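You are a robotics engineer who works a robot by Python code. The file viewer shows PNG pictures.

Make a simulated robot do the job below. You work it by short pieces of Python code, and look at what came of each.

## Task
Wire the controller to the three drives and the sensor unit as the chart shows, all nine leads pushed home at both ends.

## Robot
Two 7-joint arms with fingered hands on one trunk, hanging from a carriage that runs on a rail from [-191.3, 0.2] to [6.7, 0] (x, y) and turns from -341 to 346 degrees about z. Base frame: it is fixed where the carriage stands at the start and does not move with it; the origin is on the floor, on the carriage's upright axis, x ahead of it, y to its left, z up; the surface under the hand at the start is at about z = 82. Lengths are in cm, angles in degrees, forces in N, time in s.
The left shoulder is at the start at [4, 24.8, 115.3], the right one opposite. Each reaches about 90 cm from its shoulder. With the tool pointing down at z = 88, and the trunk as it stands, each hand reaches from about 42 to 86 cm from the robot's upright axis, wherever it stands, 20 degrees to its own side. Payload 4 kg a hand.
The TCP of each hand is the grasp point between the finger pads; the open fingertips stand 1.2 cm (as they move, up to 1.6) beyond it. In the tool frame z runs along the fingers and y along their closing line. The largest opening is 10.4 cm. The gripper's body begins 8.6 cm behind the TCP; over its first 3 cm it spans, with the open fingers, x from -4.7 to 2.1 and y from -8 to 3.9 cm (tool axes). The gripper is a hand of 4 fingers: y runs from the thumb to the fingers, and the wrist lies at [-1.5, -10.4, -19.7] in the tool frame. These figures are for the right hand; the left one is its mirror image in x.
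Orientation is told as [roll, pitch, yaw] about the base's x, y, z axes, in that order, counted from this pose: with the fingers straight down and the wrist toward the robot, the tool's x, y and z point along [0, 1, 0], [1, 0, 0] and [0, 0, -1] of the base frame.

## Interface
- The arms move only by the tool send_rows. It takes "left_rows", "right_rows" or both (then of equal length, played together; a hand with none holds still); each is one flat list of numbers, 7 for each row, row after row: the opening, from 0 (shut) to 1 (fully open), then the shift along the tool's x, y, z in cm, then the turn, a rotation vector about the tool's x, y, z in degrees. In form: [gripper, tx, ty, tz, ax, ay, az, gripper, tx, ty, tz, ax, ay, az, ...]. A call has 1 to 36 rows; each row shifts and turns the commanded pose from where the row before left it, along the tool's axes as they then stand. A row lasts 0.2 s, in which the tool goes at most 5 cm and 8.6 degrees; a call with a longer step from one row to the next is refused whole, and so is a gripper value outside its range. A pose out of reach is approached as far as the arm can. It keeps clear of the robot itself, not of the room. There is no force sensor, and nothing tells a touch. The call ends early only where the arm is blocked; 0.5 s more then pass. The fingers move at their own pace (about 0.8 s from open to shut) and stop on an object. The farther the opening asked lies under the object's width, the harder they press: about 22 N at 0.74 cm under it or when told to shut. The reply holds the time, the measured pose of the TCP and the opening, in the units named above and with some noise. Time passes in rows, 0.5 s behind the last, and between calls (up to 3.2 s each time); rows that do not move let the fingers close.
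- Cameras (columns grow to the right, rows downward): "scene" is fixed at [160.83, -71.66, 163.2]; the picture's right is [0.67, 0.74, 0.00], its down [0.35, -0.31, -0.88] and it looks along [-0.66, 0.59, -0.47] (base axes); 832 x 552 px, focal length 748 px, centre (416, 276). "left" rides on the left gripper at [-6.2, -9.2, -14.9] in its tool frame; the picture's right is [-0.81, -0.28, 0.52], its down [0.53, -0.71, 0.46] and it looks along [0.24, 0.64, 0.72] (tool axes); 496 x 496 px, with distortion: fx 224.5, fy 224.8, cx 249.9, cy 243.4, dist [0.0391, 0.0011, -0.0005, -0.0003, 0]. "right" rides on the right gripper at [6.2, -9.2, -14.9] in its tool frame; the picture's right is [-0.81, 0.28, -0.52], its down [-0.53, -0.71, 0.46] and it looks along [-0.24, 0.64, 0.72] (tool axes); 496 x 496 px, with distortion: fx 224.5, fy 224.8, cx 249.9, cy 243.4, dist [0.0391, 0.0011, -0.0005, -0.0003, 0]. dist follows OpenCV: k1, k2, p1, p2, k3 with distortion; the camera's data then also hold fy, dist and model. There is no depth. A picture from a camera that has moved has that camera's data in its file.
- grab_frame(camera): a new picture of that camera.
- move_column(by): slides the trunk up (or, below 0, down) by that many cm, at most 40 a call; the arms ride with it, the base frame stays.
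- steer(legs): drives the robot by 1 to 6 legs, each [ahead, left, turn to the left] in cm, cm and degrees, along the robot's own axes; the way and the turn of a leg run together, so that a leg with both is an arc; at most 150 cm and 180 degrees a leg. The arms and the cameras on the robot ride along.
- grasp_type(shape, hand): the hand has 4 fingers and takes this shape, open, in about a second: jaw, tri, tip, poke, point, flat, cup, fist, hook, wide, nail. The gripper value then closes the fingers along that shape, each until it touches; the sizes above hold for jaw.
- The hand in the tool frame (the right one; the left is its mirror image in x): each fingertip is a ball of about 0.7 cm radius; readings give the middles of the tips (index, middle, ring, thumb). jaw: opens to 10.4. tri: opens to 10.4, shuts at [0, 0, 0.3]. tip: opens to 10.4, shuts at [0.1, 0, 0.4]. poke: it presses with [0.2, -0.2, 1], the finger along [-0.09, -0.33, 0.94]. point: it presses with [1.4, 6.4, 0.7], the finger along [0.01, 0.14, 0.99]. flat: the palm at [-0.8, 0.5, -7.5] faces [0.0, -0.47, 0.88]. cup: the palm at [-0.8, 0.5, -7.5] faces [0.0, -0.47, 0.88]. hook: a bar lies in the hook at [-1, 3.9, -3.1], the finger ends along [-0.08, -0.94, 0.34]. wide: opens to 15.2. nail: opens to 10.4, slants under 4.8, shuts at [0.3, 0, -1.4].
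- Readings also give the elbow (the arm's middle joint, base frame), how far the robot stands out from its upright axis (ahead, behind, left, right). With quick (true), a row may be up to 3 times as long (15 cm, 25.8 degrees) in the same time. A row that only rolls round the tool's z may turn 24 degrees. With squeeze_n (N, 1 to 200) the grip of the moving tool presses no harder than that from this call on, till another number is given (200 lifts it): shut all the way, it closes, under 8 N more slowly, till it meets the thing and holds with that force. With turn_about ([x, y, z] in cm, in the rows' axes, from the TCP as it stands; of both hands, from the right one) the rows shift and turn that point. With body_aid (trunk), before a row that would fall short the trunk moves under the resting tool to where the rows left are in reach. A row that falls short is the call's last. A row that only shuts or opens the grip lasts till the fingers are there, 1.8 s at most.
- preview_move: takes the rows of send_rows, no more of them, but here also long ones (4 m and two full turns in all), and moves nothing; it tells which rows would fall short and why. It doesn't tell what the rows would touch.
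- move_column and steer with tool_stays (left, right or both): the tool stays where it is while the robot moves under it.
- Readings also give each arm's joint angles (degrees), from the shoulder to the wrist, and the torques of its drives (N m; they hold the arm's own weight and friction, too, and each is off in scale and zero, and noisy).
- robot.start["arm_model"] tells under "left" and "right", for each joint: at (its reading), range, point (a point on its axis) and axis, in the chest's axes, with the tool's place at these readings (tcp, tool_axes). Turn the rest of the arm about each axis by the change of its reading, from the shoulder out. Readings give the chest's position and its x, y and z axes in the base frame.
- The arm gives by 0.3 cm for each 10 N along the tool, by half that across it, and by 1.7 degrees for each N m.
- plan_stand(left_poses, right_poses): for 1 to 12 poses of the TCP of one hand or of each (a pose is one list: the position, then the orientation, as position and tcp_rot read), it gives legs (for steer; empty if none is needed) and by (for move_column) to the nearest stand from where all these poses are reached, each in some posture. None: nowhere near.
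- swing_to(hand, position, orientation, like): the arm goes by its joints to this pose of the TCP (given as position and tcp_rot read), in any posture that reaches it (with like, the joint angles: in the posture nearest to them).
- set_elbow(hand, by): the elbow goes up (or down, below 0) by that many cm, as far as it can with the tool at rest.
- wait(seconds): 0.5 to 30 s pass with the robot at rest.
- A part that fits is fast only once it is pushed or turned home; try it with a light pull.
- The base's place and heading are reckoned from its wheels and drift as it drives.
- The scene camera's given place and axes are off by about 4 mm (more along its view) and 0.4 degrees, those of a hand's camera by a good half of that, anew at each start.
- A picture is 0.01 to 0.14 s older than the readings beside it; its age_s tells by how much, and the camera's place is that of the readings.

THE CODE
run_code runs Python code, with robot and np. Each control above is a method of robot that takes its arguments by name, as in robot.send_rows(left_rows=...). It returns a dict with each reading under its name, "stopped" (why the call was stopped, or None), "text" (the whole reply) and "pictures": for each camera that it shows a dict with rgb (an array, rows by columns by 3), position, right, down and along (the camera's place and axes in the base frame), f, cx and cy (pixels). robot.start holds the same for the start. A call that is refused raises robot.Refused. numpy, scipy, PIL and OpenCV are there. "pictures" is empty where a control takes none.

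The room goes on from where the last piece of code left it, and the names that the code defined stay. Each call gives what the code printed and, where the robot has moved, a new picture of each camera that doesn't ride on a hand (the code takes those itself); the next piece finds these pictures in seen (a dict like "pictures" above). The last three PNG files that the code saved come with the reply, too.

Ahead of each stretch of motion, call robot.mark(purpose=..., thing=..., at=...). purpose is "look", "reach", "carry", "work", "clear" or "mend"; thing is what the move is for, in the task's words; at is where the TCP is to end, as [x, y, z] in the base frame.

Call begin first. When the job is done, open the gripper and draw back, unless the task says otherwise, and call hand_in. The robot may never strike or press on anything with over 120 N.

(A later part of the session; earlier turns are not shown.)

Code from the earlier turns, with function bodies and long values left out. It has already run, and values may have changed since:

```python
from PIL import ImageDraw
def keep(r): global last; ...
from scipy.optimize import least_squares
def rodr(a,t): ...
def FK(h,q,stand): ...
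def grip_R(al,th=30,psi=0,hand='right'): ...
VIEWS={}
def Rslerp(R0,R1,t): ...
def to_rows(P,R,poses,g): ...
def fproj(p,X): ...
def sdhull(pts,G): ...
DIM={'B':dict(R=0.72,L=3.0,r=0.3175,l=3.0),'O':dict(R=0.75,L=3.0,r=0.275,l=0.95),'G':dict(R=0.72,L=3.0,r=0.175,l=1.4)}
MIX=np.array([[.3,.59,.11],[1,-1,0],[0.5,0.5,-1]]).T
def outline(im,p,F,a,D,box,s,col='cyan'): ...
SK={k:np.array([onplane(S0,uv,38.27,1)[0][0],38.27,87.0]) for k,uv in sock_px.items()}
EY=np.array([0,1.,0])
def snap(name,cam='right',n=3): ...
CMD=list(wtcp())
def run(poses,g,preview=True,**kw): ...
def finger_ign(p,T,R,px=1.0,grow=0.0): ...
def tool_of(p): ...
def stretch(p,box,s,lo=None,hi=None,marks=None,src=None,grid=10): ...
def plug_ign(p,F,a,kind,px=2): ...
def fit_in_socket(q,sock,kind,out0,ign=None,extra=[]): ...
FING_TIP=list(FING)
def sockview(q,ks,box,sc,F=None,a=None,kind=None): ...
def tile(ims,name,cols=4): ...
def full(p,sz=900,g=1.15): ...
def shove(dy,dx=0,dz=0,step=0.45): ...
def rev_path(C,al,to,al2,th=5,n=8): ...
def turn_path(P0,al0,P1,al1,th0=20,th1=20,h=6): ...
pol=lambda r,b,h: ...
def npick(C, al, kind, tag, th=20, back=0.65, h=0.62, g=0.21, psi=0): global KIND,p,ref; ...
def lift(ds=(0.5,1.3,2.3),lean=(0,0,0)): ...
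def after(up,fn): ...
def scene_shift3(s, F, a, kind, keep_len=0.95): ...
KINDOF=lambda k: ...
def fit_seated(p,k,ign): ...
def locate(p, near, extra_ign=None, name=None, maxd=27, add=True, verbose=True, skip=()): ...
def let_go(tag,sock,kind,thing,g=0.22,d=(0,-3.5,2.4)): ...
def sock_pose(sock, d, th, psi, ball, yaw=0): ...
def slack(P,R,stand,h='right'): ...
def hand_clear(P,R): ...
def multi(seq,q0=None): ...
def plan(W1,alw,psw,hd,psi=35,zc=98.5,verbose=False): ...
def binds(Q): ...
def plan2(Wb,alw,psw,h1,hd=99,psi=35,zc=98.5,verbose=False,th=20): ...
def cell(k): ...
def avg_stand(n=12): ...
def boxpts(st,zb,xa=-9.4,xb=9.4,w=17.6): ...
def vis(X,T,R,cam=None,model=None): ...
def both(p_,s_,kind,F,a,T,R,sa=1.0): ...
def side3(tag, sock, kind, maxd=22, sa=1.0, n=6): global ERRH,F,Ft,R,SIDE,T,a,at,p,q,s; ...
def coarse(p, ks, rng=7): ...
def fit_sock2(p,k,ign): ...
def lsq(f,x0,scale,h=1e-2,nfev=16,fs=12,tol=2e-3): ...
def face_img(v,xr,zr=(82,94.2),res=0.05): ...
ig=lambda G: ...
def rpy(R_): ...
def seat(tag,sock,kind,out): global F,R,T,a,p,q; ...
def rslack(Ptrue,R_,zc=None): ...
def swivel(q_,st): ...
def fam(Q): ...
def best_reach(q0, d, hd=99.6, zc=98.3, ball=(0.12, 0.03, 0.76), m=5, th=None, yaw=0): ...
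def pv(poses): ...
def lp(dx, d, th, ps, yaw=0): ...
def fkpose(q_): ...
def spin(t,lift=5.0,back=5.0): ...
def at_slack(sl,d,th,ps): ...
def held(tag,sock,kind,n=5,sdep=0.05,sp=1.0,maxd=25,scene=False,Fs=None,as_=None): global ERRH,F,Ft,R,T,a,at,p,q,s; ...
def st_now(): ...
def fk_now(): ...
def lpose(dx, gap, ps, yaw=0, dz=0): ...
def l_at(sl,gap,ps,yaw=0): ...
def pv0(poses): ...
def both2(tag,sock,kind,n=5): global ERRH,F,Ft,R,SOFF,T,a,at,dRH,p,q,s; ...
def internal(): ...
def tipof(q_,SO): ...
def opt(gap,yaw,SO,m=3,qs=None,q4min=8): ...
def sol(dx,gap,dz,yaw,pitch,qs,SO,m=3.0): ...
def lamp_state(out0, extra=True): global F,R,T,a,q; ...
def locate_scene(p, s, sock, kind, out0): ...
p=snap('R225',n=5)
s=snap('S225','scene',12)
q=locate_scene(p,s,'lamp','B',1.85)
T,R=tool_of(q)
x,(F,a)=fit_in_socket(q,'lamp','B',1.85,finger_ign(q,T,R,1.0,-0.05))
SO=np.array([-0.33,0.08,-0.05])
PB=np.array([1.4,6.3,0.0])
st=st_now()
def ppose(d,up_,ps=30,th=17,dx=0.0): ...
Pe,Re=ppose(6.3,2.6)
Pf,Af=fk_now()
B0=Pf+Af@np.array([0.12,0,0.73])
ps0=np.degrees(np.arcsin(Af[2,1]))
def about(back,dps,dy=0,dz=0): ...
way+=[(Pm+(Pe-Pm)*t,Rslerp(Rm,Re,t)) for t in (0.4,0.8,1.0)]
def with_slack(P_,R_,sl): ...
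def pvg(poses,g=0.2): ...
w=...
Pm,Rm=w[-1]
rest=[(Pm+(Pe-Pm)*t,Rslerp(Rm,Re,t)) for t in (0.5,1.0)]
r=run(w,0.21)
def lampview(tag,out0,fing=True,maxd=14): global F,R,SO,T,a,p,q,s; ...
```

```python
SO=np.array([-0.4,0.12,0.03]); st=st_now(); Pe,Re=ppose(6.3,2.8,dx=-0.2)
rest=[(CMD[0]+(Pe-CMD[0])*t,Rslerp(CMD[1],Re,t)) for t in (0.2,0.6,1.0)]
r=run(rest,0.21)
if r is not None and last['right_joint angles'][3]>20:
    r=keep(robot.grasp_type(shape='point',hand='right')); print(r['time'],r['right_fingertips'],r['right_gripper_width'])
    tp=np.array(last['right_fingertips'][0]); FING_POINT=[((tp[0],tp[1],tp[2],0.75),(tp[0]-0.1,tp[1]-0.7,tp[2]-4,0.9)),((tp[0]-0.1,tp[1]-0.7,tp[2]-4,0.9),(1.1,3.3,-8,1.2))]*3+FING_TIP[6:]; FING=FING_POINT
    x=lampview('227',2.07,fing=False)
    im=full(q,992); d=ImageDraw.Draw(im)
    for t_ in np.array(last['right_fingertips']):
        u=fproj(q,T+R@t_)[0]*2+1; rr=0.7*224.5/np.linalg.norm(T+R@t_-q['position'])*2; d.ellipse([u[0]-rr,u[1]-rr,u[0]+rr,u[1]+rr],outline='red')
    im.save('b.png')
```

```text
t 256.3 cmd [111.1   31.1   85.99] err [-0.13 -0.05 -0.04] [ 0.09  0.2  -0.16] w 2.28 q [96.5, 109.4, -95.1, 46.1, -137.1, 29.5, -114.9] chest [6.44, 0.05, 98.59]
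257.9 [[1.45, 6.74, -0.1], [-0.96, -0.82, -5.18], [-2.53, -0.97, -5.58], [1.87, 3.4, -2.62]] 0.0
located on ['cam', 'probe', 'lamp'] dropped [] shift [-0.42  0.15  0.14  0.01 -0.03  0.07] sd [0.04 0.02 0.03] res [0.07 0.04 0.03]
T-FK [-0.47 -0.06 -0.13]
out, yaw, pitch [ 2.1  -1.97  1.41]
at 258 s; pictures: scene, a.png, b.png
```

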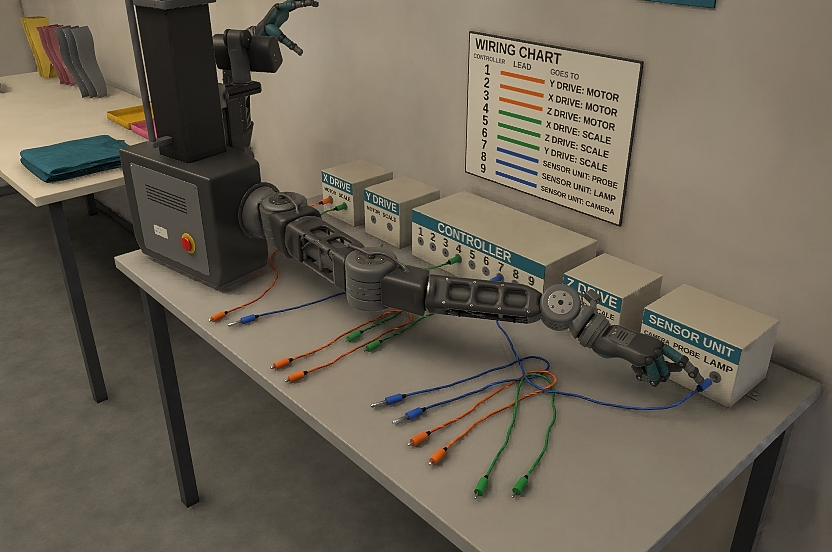

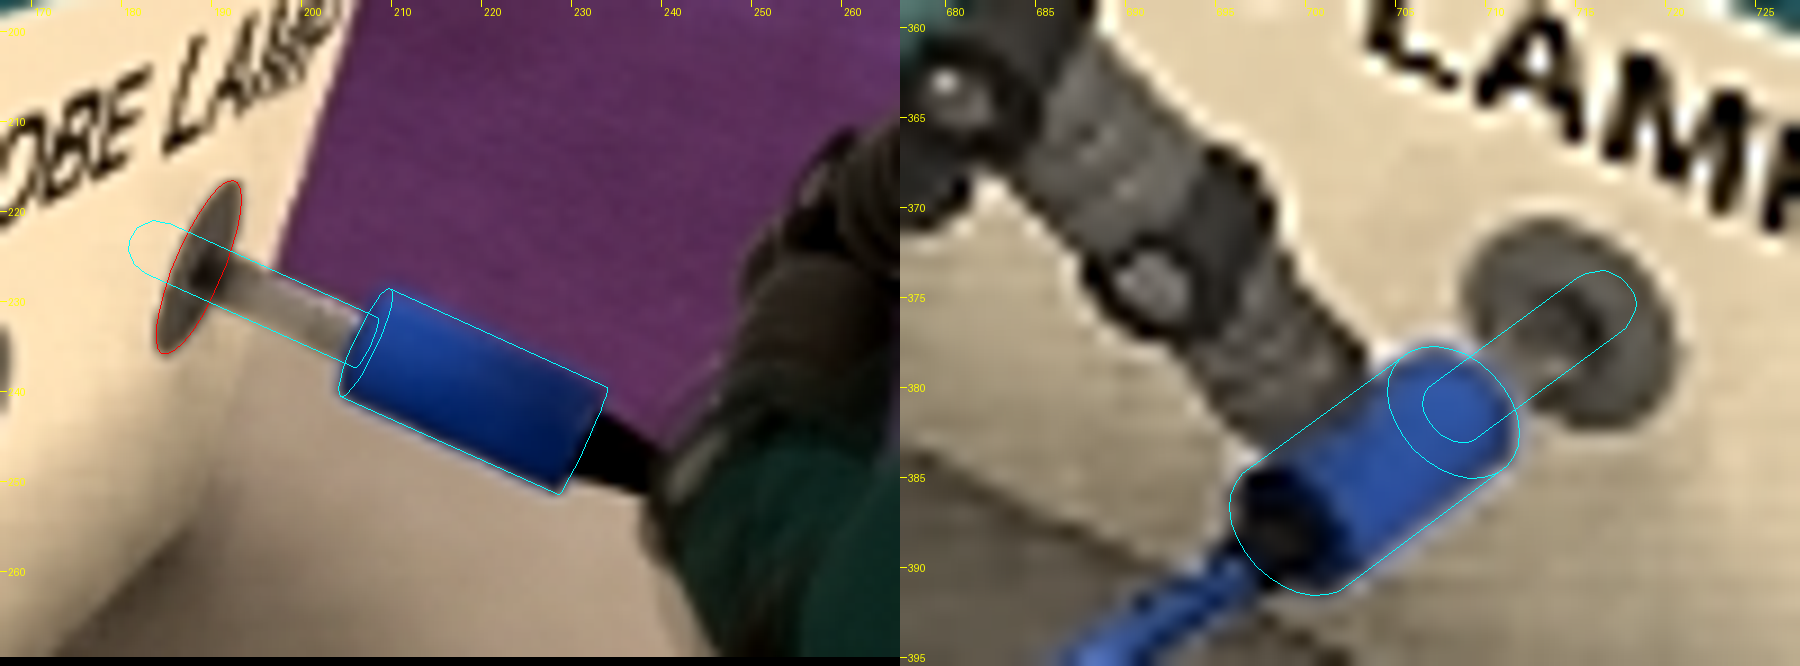

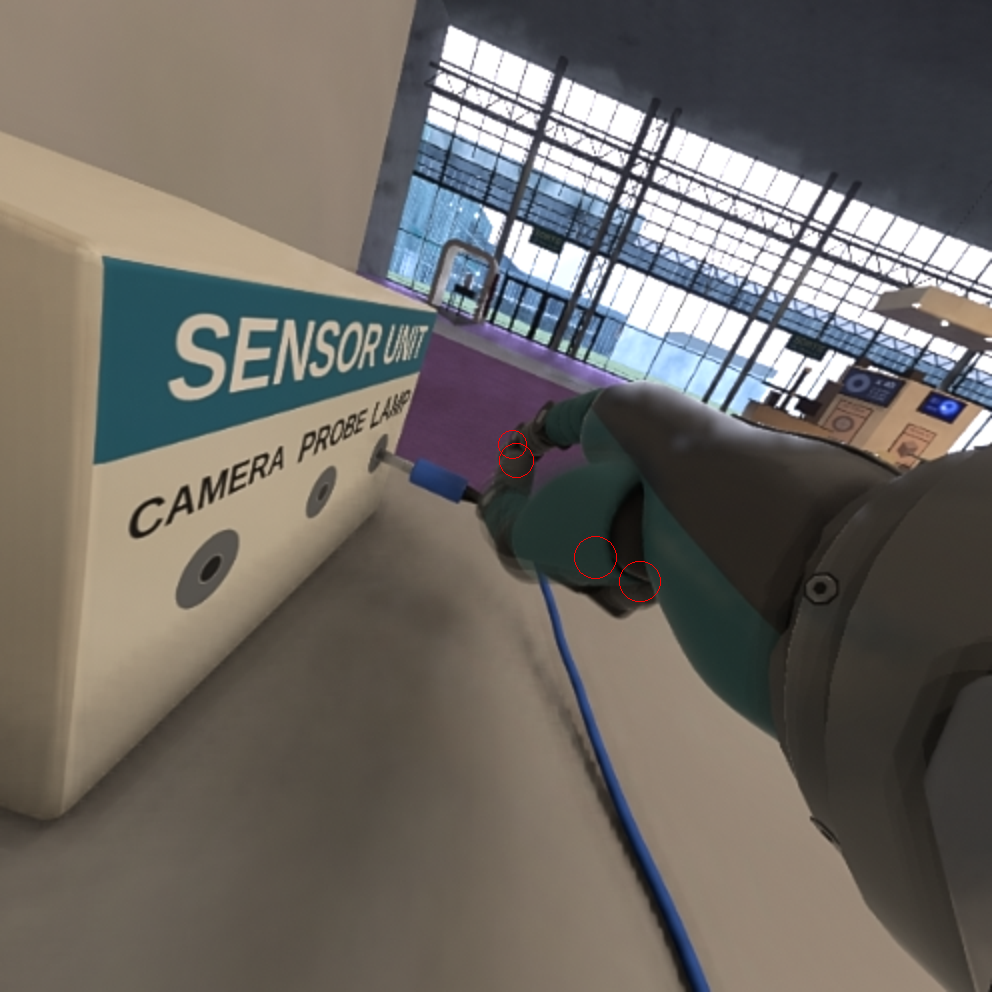

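```python
def tipmark(tag=''):
    B=T+R@np.array(last['right_fingertips'][0]); rear=F-a*2.75; v_=B-rear; print('ball - rear centre: along %.2f'%(v_@a),'radial',(v_-(v_@a)*a).round(2),'rho %.2f'%np.linalg.norm(v_-(v_@a)*a),'ball-socket',(B-SK['lamp']).round(2)); ims=[]
    for v,half,sc in ((q,26,17),(s,17,26)):
        u=fproj(v,B)[0]; c=np.round(u); box=(c[0]-half,c[1]-half+4,c[0]+half,c[1]+half+4); im=stretch(v,box,sc,grid=5); outline(im,v,F,a,DIM['B'],box,sc); d=ImageDraw.Draw(im)
        rr=0.7*v['f']/((B-v['position'])@v['R'][:,2])*sc; X_,Y_=(u[0]-box[0]+.5)*sc,(u[1]-box[1]+.5)*sc; d.ellipse([X_-rr,Y_-rr,X_+rr,Y_+rr],outline='red'); ims.append(im)
    tile(ims,'a.png',2); return B
B=tipmark()
```

```text
ball - rear centre: along -1.35 radial [ 0.3  -0.09  3.3 ] rho 3.32 ball-socket [ 0.08 -6.28  3.15]
at 258 s; pictures: a.png
```

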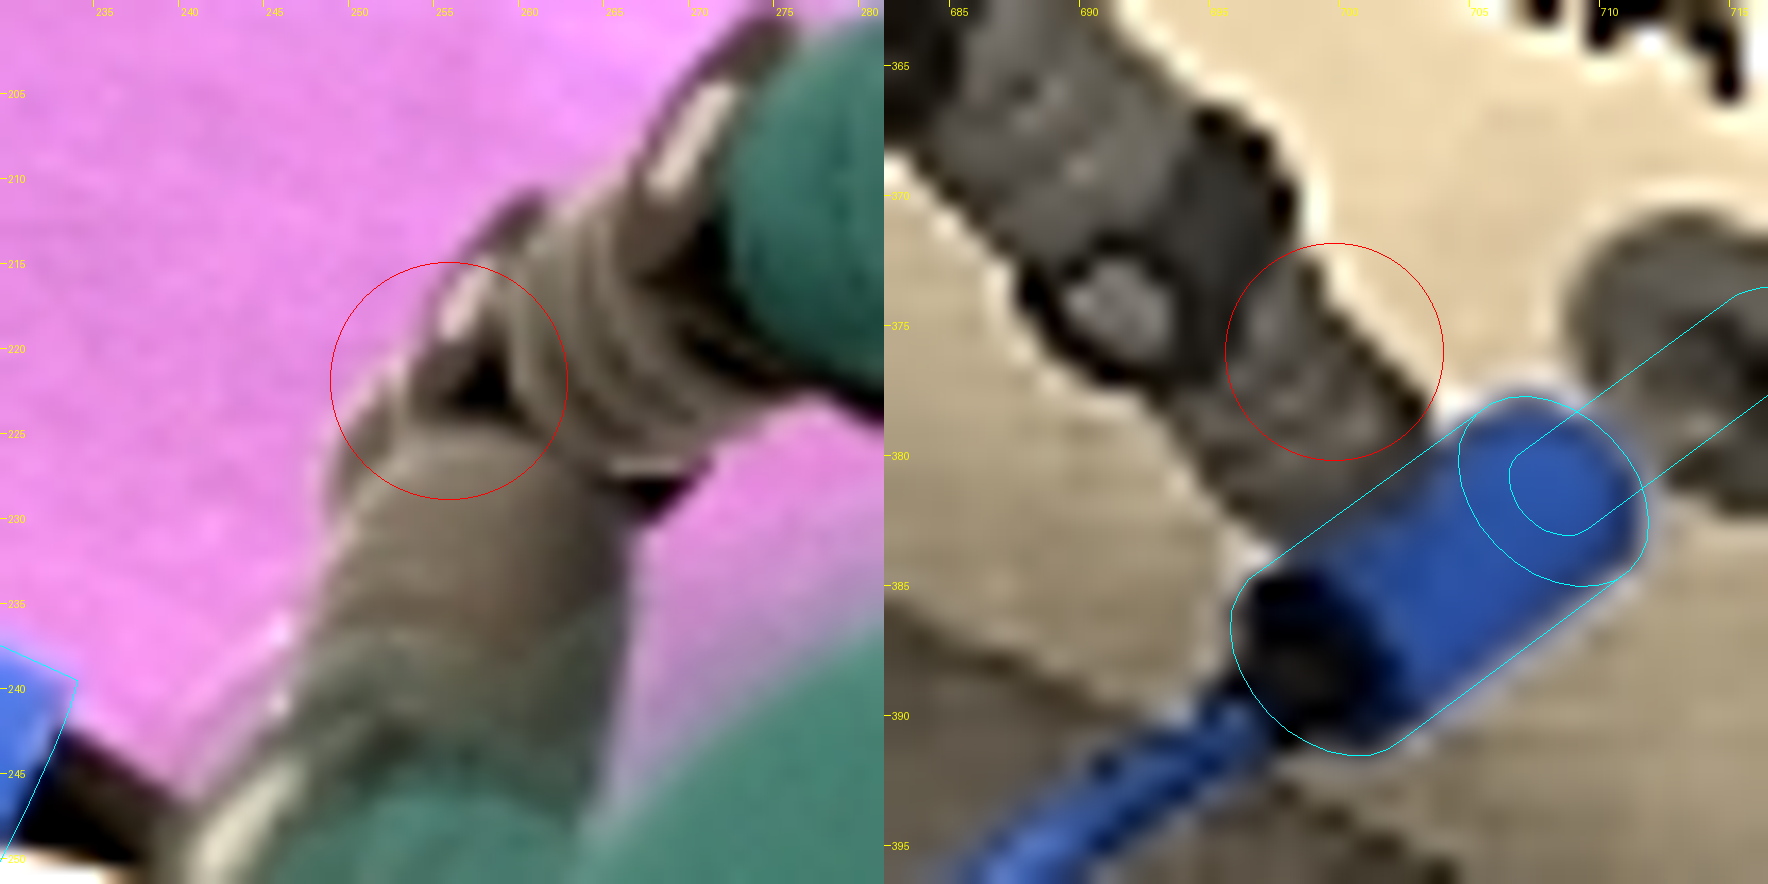

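```python
r=keep(robot.wait(seconds=0.5)); print(r['time'],r['right_fingertips'],r['right_gripper_width'])
x=lampview('228',2.1,fing=False); B=tipmark()
im=full(q,992); d=ImageDraw.Draw(im)
for t_ in np.array(last['right_fingertips']):
    u=fproj(q,T+R@t_)[0]*2+1; rr=0.7*224.5/np.linalg.norm(T+R@t_-q['position'])*2; d.ellipse([u[0]-rr,u[1]-rr,u[0]+rr,u[1]+rr],outline='red')
im.crop((330,340,730,660)).resize((1000,800)).save('b.png')
```

```text
259.0 [[1.43, 6.25, -0.06], [-0.96, -0.64, -5.91], [-2.55, -1.06, -6.24], [1.74, 3.08, -2.76]] 9.6
located on ['cam', 'probe', 'lamp'] dropped [] shift [-0.43  0.16  0.15  0.01 -0.03  0.09] sd [0.04 0.02 0.03] res [0.08 0.05 0.04]
T-FK [-0.48 -0.06 -0.11]
out, yaw, pitch [ 2.11 -1.96  1.44]
ball - rear centre: along -1.36 radial [-0.12 -0.07  3.03] rho 3.03 ball-socket [-0.33 -6.28  2.87]
at 259 s; pictures: scene, a.png, b.png
```

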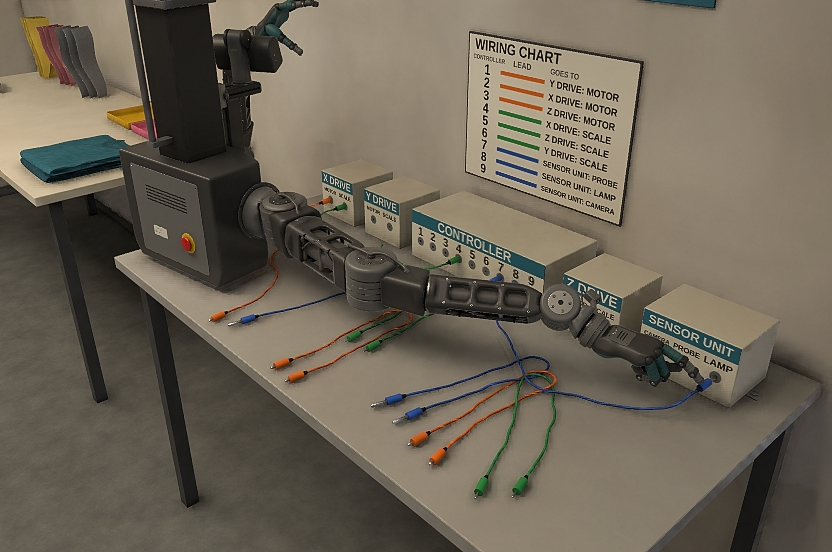

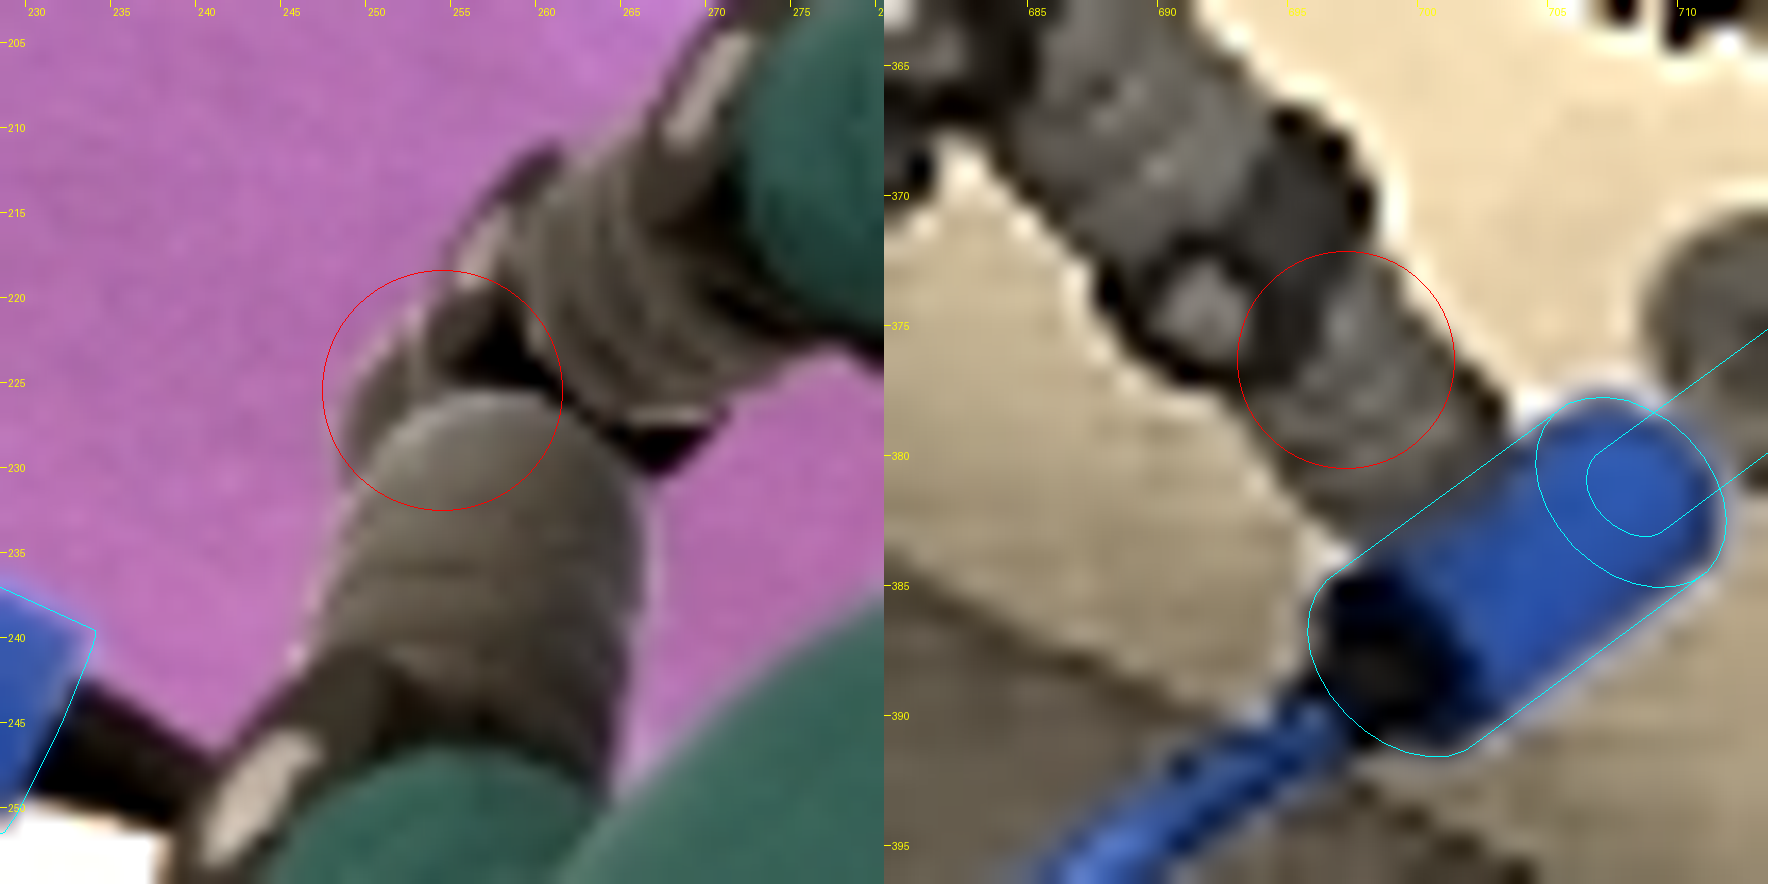

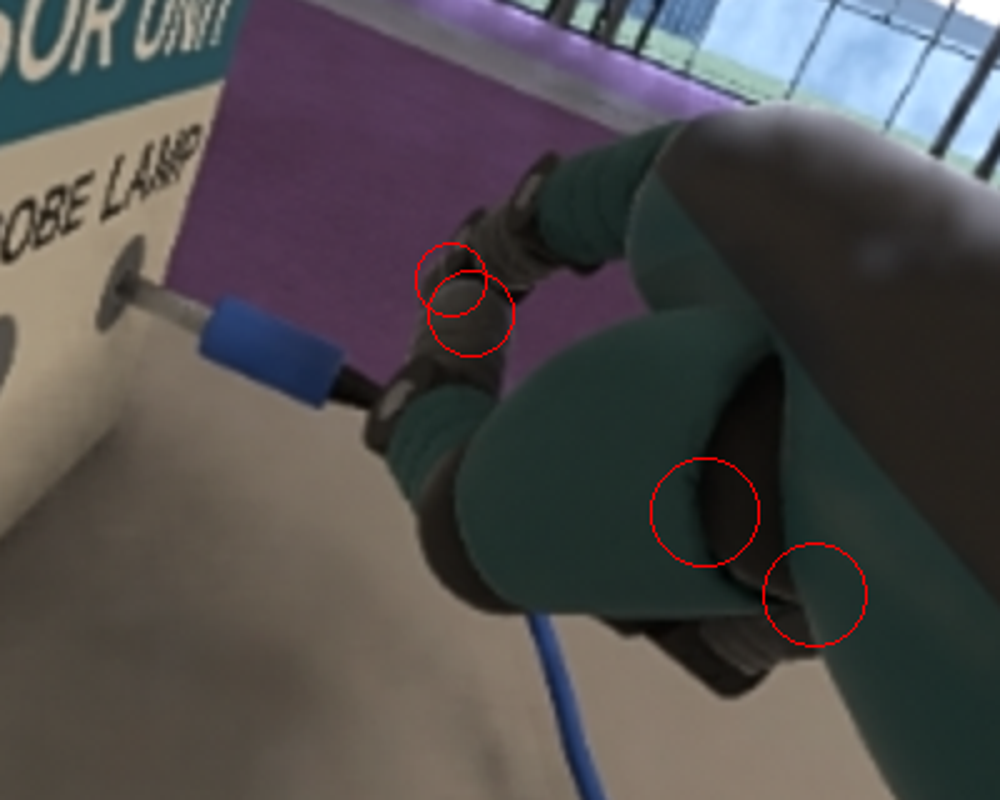

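```python
s0=VIEWS['S226']; b2=(684,364,716,394); D=np.abs(s['flt']-s0['flt']).max(2)
ims=[stretch(s,b2,26,grid=2),stretch(s0,b2,26,grid=2)]
Y=s['flt']@MIX[:,0]; Y0=s0['flt']@MIX[:,0]
np.set_printoptions(linewidth=220)
print(np.arange(692,708)); 
for y_ in range(374,388): print(y_,np.round(Y[y_,692:708]).astype(int),np.round((s['flt'][y_,692:708,2]-s['flt'][y_,692:708,0])).astype(int))
tile(ims+[stretch(q,(238,208,272,240),24,grid=2)],'a.png',2)
def tri2(uvh,uvs):
    r=least_squares(lambda X:np.r_[fproj(q,X)[0]-uvh,(fproj(s,X)[0]-uvs)*1.5],B); return r.x,r.fun
X_,f_=tri2(np.array([254.7,228]),np.array([698.5,379.1])); print(X_-B,R.T@(X_-T),f_)
```

```text
[692 693 694 695 696 697 698 699 700 701 702 703 704 705 706 707]
374 [ 82  70  26  29  32  60  69  55 127 144 128 129 128 130 129 128] [ -7  -6  -5  -4  -3  -4  -6 -12 -22 -30 -34 -35 -35 -35 -35 -34]
375 [ 68  76  25  28  31  82  68  57  52 124 140 130 128 135 130 129] [ -7  -6  -5  -4  -4  -5  -5  -8 -14 -23 -30 -34 -35 -35 -35 -34]
376 [ 57  51  27  27  38  68  65  59  59  51 126 140 129 125 123 128] [ -8  -7  -6  -5  -5  -5  -5  -6  -9 -15 -23 -30 -34 -34 -33 -32]
377 [ 15  18  23  28  65  59  59  70  55  53  31 114 138 125 132 135] [-12  -9  -6  -6  -6  -6  -6  -6  -7 -10 -16 -24 -29 -27 -21 -16]
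378 [110  44  50  58  49  56  75  67  56  60  41  29 154 147 100  71] [-17 -13  -9  -7  -7  -7  -7  -7  -7  -9 -12 -15 -16  -6   9  19]
379 [111 102  50  64  64  61  54  59  73  74  48  36 107  60  49  54] [-23 -18 -13  -9  -8  -8  -7  -8  -8  -8  -8  -6   5  25  44  54]
380 [111 113  81  39  39  51  70  64  63  51  48  43  43  56  57  60] [-25 -22 -17 -12  -9  -8  -8  -8  -8  -7  -5   5  25  49  65  71]
381 [104 106 123  52  54  59  59  55  56  43  49  44  59  57  57  57] [-26 -24 -21 -15 -10  -8  -8  -7  -6  -3   4  19  42  62  72  75]
382 [106 109 108 104  47  39  46  46  46  47  45  48  56  54  53  57] [-26 -25 -23 -19 -13  -9  -6  -3   2  10  22  38  56  68  73  74]
383 [ 98  97  89  89 112  65  52  49  50  51  52  50  53  56  57  56] [-25 -25 -24 -22 -17 -10   0   9  19  32  45  56  66  72  73  73]
384 [ 98  98  96  92 121 131  53  37  48  46  53  51  56  55  56  54] [-24 -24 -24 -22 -16  -4  10  23  37  50  60  67  71  73  73  71]
385 [ 89  89  87  87 101  19   4  11  37  52  49  51  55  54  54  52] [-24 -24 -23 -19  -9   4  16  26  40  52  63  69  72  73  72  67]
386 [84 84 83 95 52 16 11 13 17 34 53 54 56 52 54 51] [-23 -23 -22 -16  -4   7  12  17  28  43  58  68  72  72  67  56]
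387 [86 83 83 94 64 12  9  7 15 19 50 56 54 51 52 62] [-22 -22 -21 -16  -5   2   3   5  12  29  50  65  71  66  54  34]
[ 0.35 -0.11 -0.33] [1.19 6.39 0.35] [-0.01 -0.04 -0.03  0.03]
at 259 s; pictures: a.png
```

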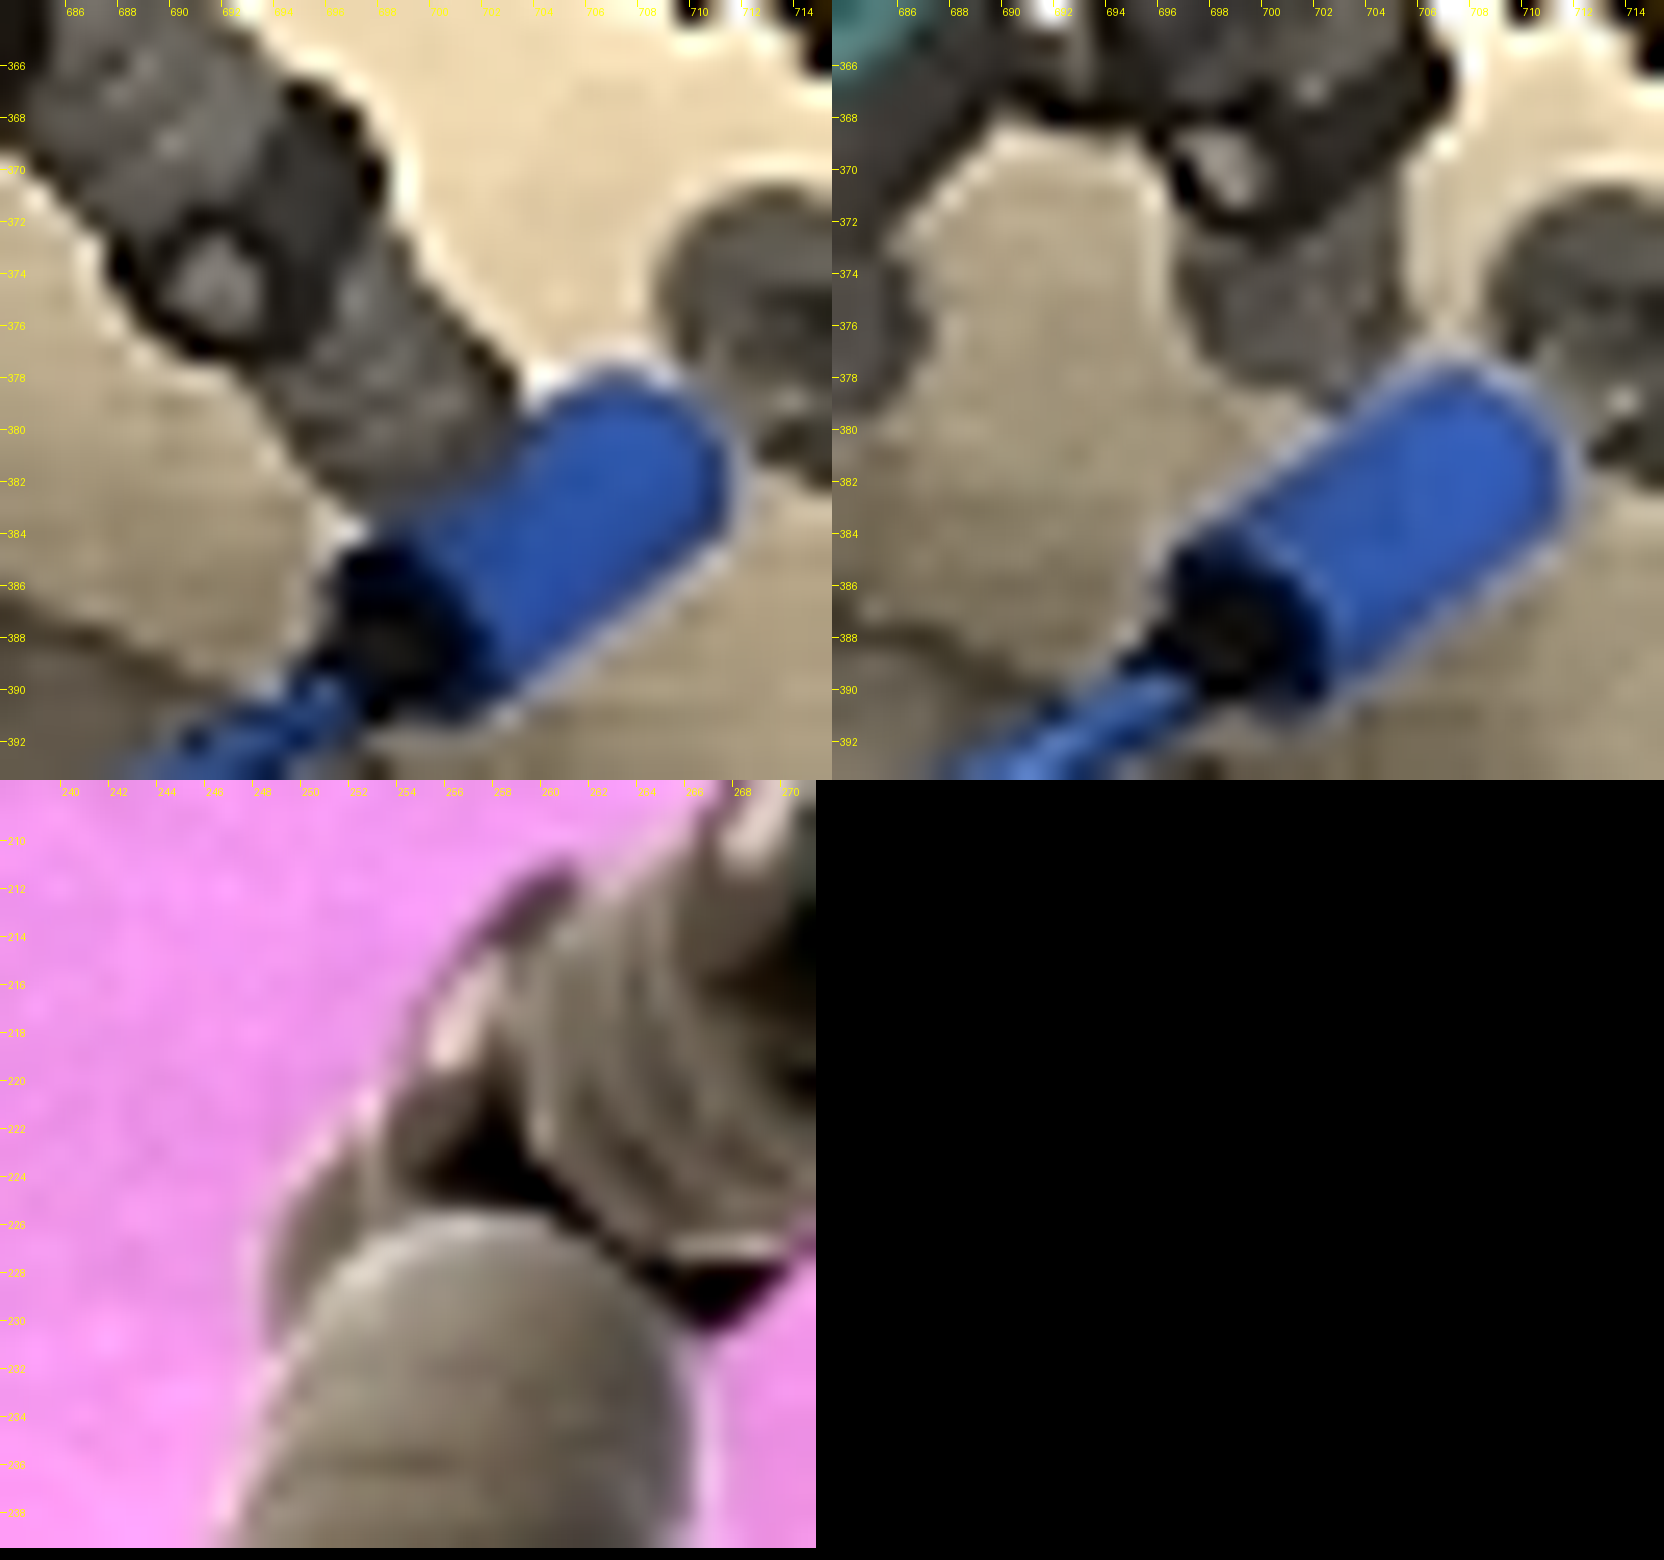

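```python
PB=R.T@(X_-T); ballnow=X_.copy(); CM0=[CMD[0].copy(),CMD[1].copy()]
robot.mark(purpose='work',thing='blue plug in the lamp socket, push home with the fingertip',at=[111.2,34.3,84.3])
def to_ball(goal): return CM0[0]+(SK['lamp']+np.array(goal)-ballnow),CM0[1]
po=[to_ball((-0.15,-6.3,1.9)),to_ball((-0.33,-6.05,1.2)),to_ball((-0.36,-5.85,0.93))]
r=run(po,1.0); print(last['right_fingertips'])
def pushview(tag,out0):
    global p,s,q,T,R,F,a
    p=snap('R'+tag,n=5); s=snap('S'+tag,'scene',12); q=locate(p,'lamp',plug_ign(p,SK['lamp']-EY*out0,EY,'B',2),None,maxd=14); T,R=tool_of(q)
    tp=np.array(last['right_fingertips'][0])+[-0.24,0.14,0.41]; B=T+R@tp; th_=T+R@(np.array(last['right_fingertips'][3])+[-0.1,0.2,0.25])
    def capm(v,A_,B_,r_):
        pts=np.vstack([X+r_*np.array([np.cos(t)*v['R'][:,0]+np.sin(t)*v['R'][:,1] for t in np.linspace(0,6.28,16)]) for X in (A_,B_)]); h=fproj(v,pts); return lambda G: sdhull(h,G)<1
    m1=capm(q,B,B-R@np.array([0,0.6,4]),0.8); m2=capm(q,th_,T+R@np.array([1.9,0.3,-2.2]),1.15); m3=capm(q,T+R@np.array([1.9,0.3,-2.2]),T+R@np.array([1,-3,-7]),1.5); m4=capm(s,B,B-R@np.array([0,0.6,4]),0.8)
    x,(F,a)=fit_in_socket(q,'lamp','B',out0,lambda G:m1(G)|m2(G)|m3(G),extra=[(s,m4)]); rear=F-a*2.75; v_=B-rear
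    print('out, yaw, pitch',x,'| ball behind the rear %.2f'%-(v_@a),'radial',(v_-(v_@a)*a).round(2),'ball-socket',(B-SK['lamp']).round(2),'T-CMD',T-CMD[0]); ims=[]
    for v,half,sc,sh in ((q,40,11,-18),(s,17,26,3)):
        u=fproj(v,B)[0]; c=np.round(u); box=(c[0]-half+sh,c[1]-half+4,c[0]+half+sh,c[1]+half+4); im=stretch(v,box,sc,grid=5); outline(im,v,F,a,DIM['B'],box,sc); d=ImageDraw.Draw(im)
        rr=0.72*v['f']/((B-v['position'])@v['R'][:,2])*sc; X_,Y_=(u[0]-box[0]+.5)*sc,(u[1]-box[1]+.5)*sc; d.ellipse([X_-rr,Y_-rr,X_+rr,Y_+rr],outline='red'); ims.append(im)
    tile(ims,'a.png',2); return x,B
x,B=pushview('229',2.11)
```

```text
t 260.0 cmd [110.72  31.65  84.38] err [ 0.1  -0.13 -0.01] [ 0.09  0.2  -0.16] w 9.6 q [96.7, 109.3, -98.5, 46.7, -138.9, 28.5, -110.4] chest [6.44, 0.06, 98.59]
[[1.43, 6.25, -0.06], [-0.96, -0.64, -5.91], [-2.55, -1.06, -6.24], [1.74, 3.08, -2.76]]
located on ['probe', 'lamp'] dropped [] shift [-0.31  0.2   0.08  0.   -0.04  0.01] sd [0.11 0.04 0.05] res [0.1  0.05]
out, yaw, pitch [ 2.05 -2.35  1.45] | ball behind the rear 1.06 radial [ 0.09 -0.03  1.03] ball-socket [-0.15 -5.88  0.88] T-CMD [-0.26  0.11  0.03]
at 260 s; pictures: scene, a.png
```

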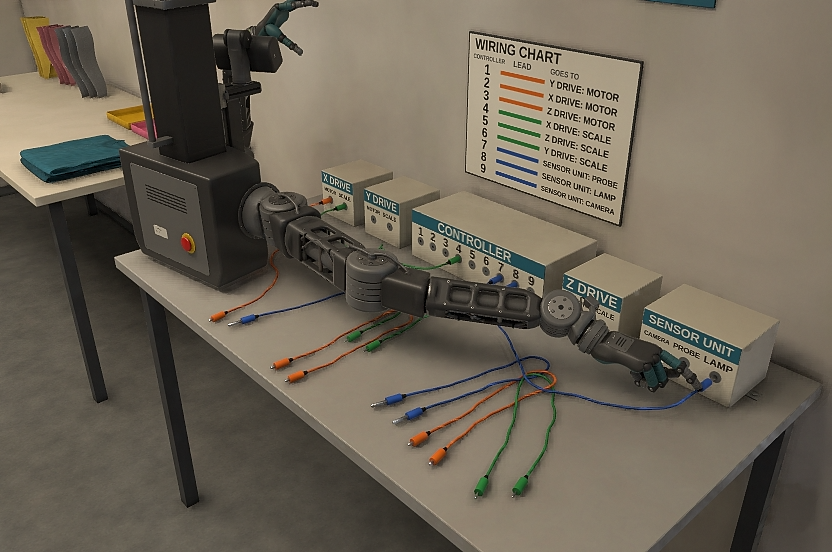

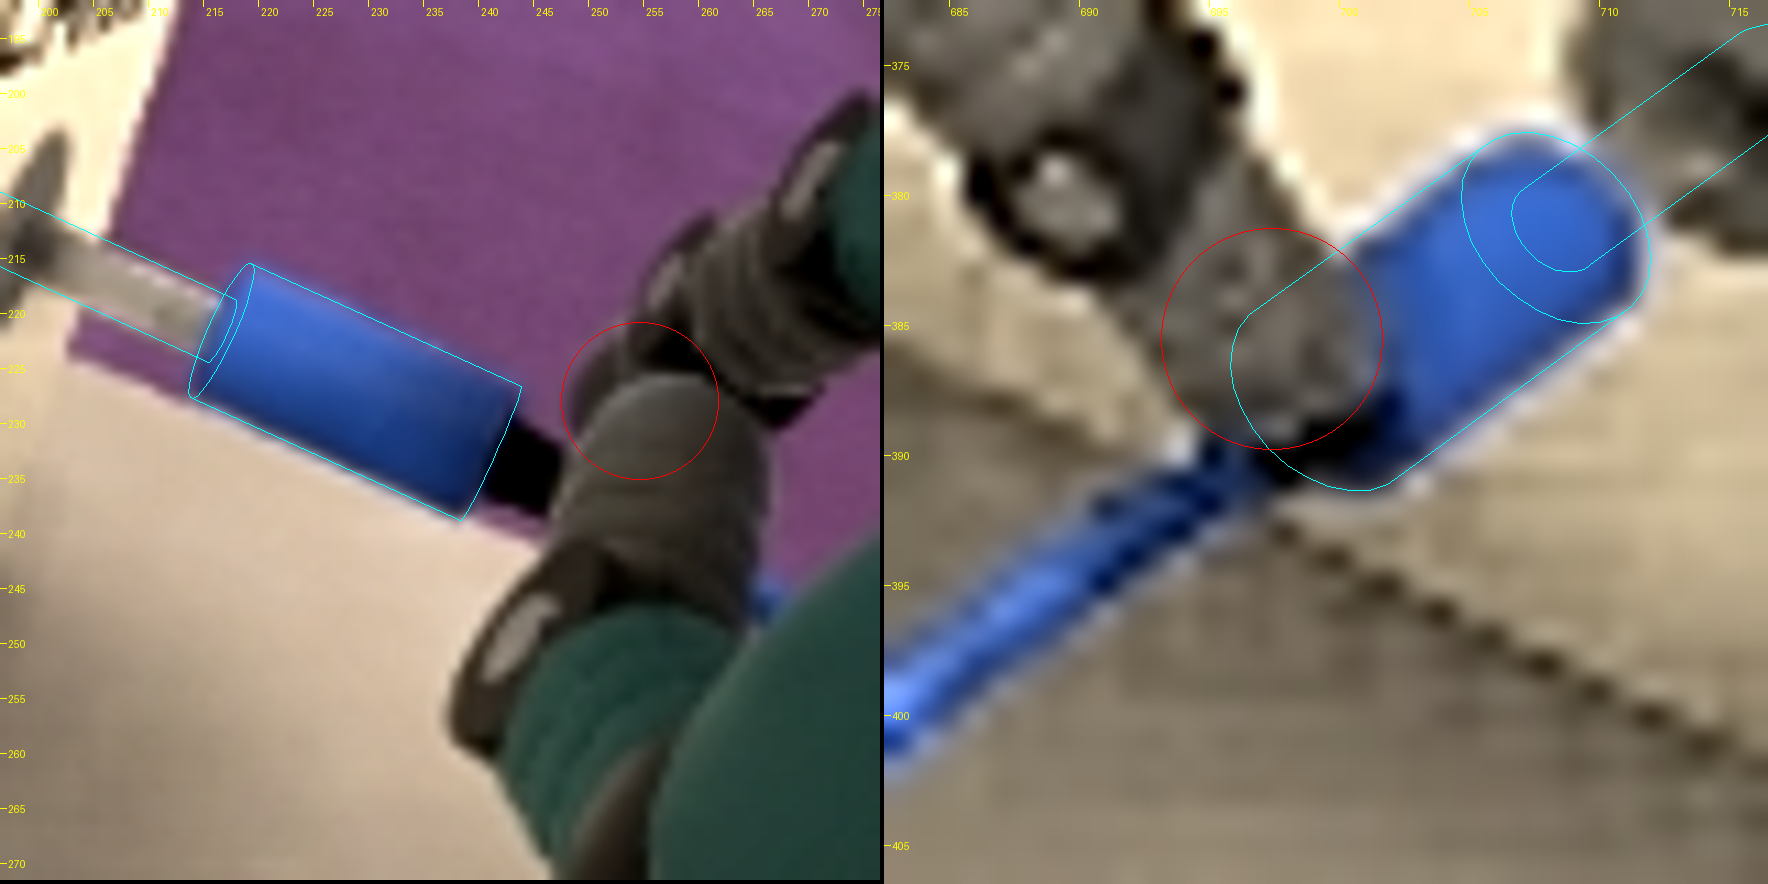

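```python
ref=dict(last)
def fpush(dy,dx=0,dz=0,step=0.35):
    P0=CMD[0].copy(); n=max(1,int(np.ceil(abs(dy)/step-1e-6)))
    run([(P0+np.array([dx,dy,dz])*(i+1)/n,CMD[1]) for i in range(n)],1.0)
    q_=np.array(last['right_joint angles']); P_,A_,pts,axs=FK('right',q_,st_now()); J=np.cross(axs,P_+A_@PB-pts)/100; dt=np.array(last['right_joint torques'])-ref['right_joint torques']; W=1/np.array([.4,.4,.25,.25,.1,.1,.1])
    f=np.linalg.lstsq(J*W[:,None],-dt*W,rcond=None)[0]; print('   F',f,'dt',dt,'tip',last['right_fingertips'][0]); return f
f=fpush(1.3,-0.03,-0.04); x,B=pushview('230',1.4)
```

```text
t 261.5 cmd [110.69  32.95  84.34] err [-0.07 -0.14  0.06] [ 0.17 -0.   -0.11] w 0.0 q [96.5, 107.3, -99.2, 45.1, -139.1, 28.5, -109.1] chest [6.45, 0.05, 98.59]
   F [ 3.3   0.93 -0.29] dt [ 0.27 -0.14 -0.26  0.58 -0.13  0.1   0.04] tip [1.41, 6.42, -0.03]
located on ['cam', 'probe', 'lamp'] dropped [] shift [-0.49  0.05  0.1   0.01 -0.04 -0.02] sd [0.06 0.02 0.03] res [0.05 0.05 0.05]
out, yaw, pitch [ 2.07 -0.79  3.75] | ball behind the rear -0.28 radial [-0.07 -0.08  1.23] ball-socket [-0.14 -4.61  0.94] T-CMD [-0.38  0.1   0.06]
at 262 s; pictures: scene, a.png
```

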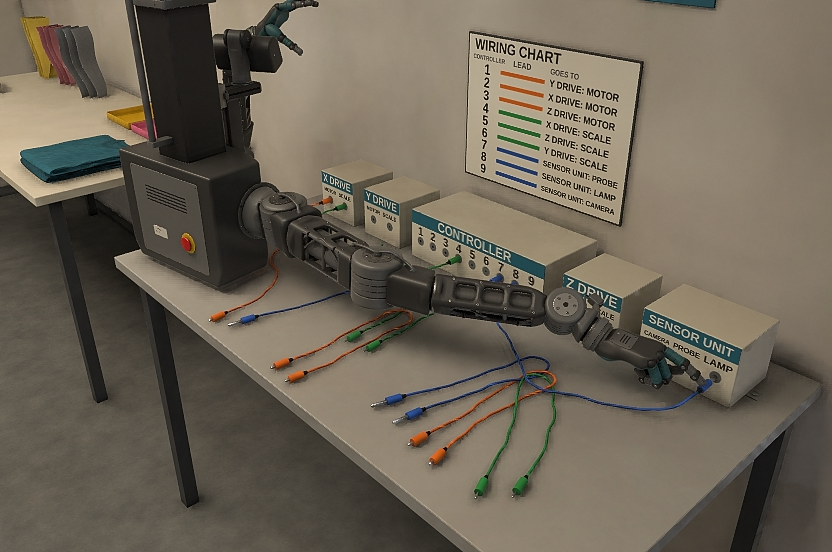

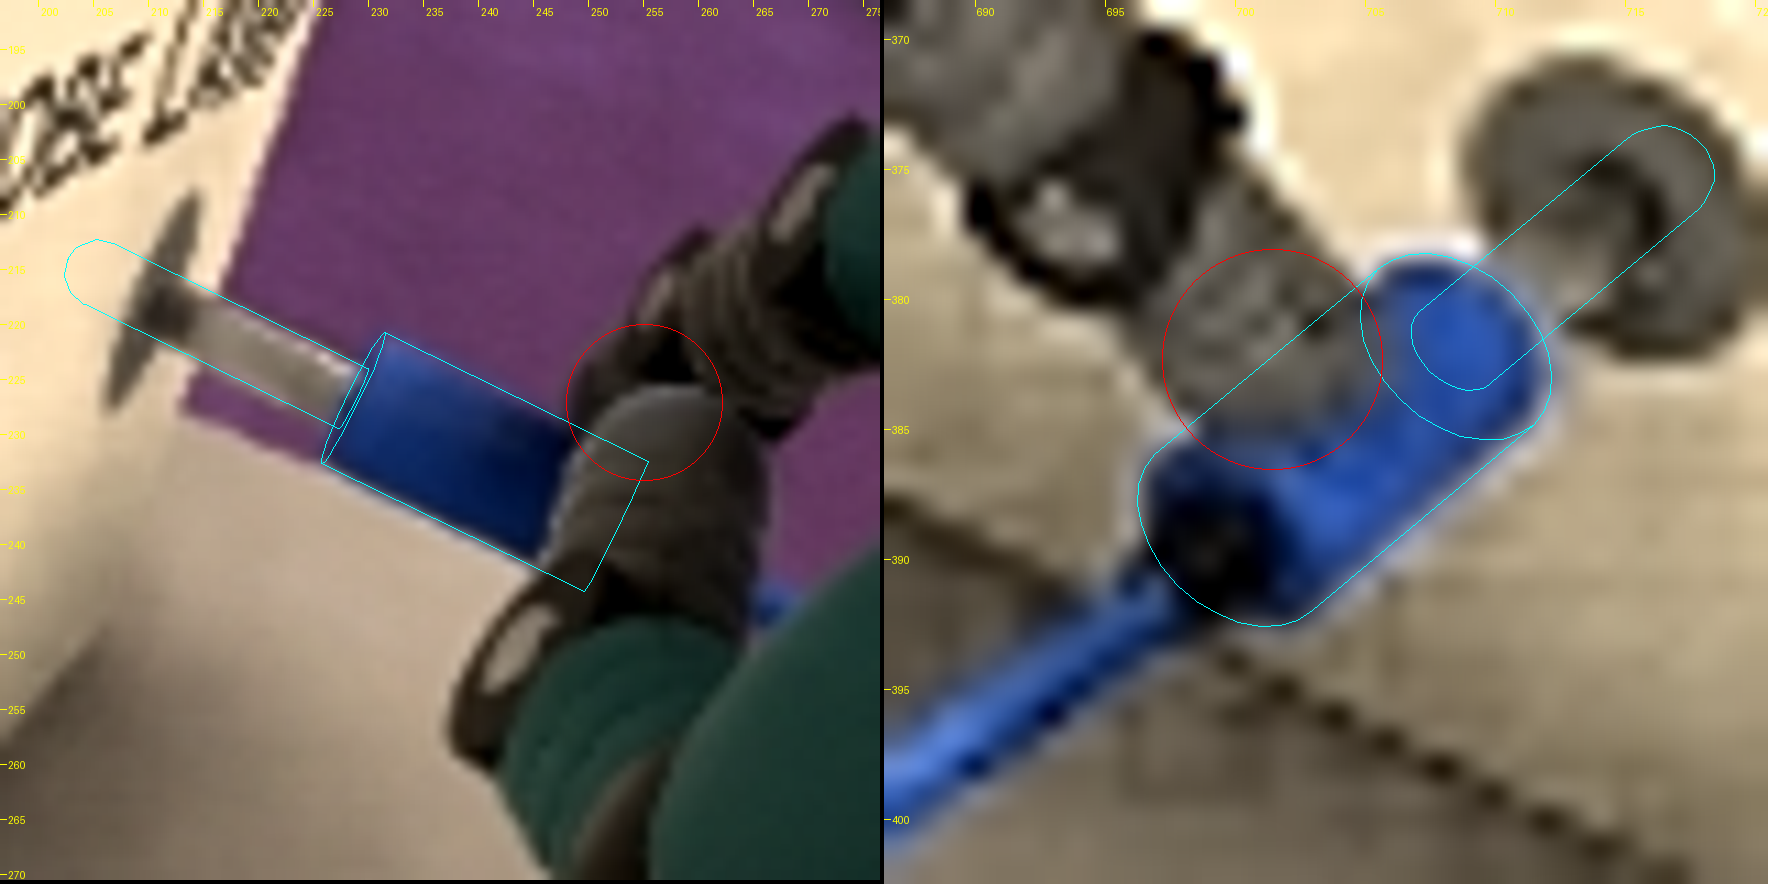

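```python
robot.mark(purpose='mend',thing='blue plug in the lamp socket, set the fingertip behind its rim again',at=[110.4,31.7,84.1])
ballnow=B.copy(); CM0=[CMD[0].copy(),CMD[1].copy()]
po=[to_ball((-0.25,-4.65,1.3)),to_ball((-0.5,-5.3,1.3)),to_ball((-0.65,-5.85,1.0)),to_ball((-0.68,-5.85,0.75))]
r=run(po,1.0); print(last['right_fingertips'][0]); x,B=pushview('231',2.07)
```

```text
t 262.7 cmd [110.14  31.7   84.15] err [ 0.02 -0.02  0.18] [ 0.17 -0.   -0.01] w 0.0 q [101.5, 110.7, -100.6, 49.1, -142.6, 29.9, -109.5] chest [6.22, 0.03, 98.91]
[1.42, 6.3, 0.01]
located on ['probe', 'lamp'] dropped [] shift [-0.25  0.14  0.02  0.   -0.02 -0.01] sd [0.12 0.04 0.04] res [0.07 0.03]
out, yaw, pitch [ 2.08 -1.51  2.16] | ball behind the rear 0.97 radial [-0.51 -0.02  0.87] ball-socket [-0.67 -5.81  0.65] T-CMD [-0.27  0.11  0.05]
at 263 s; pictures: scene, a.png
```

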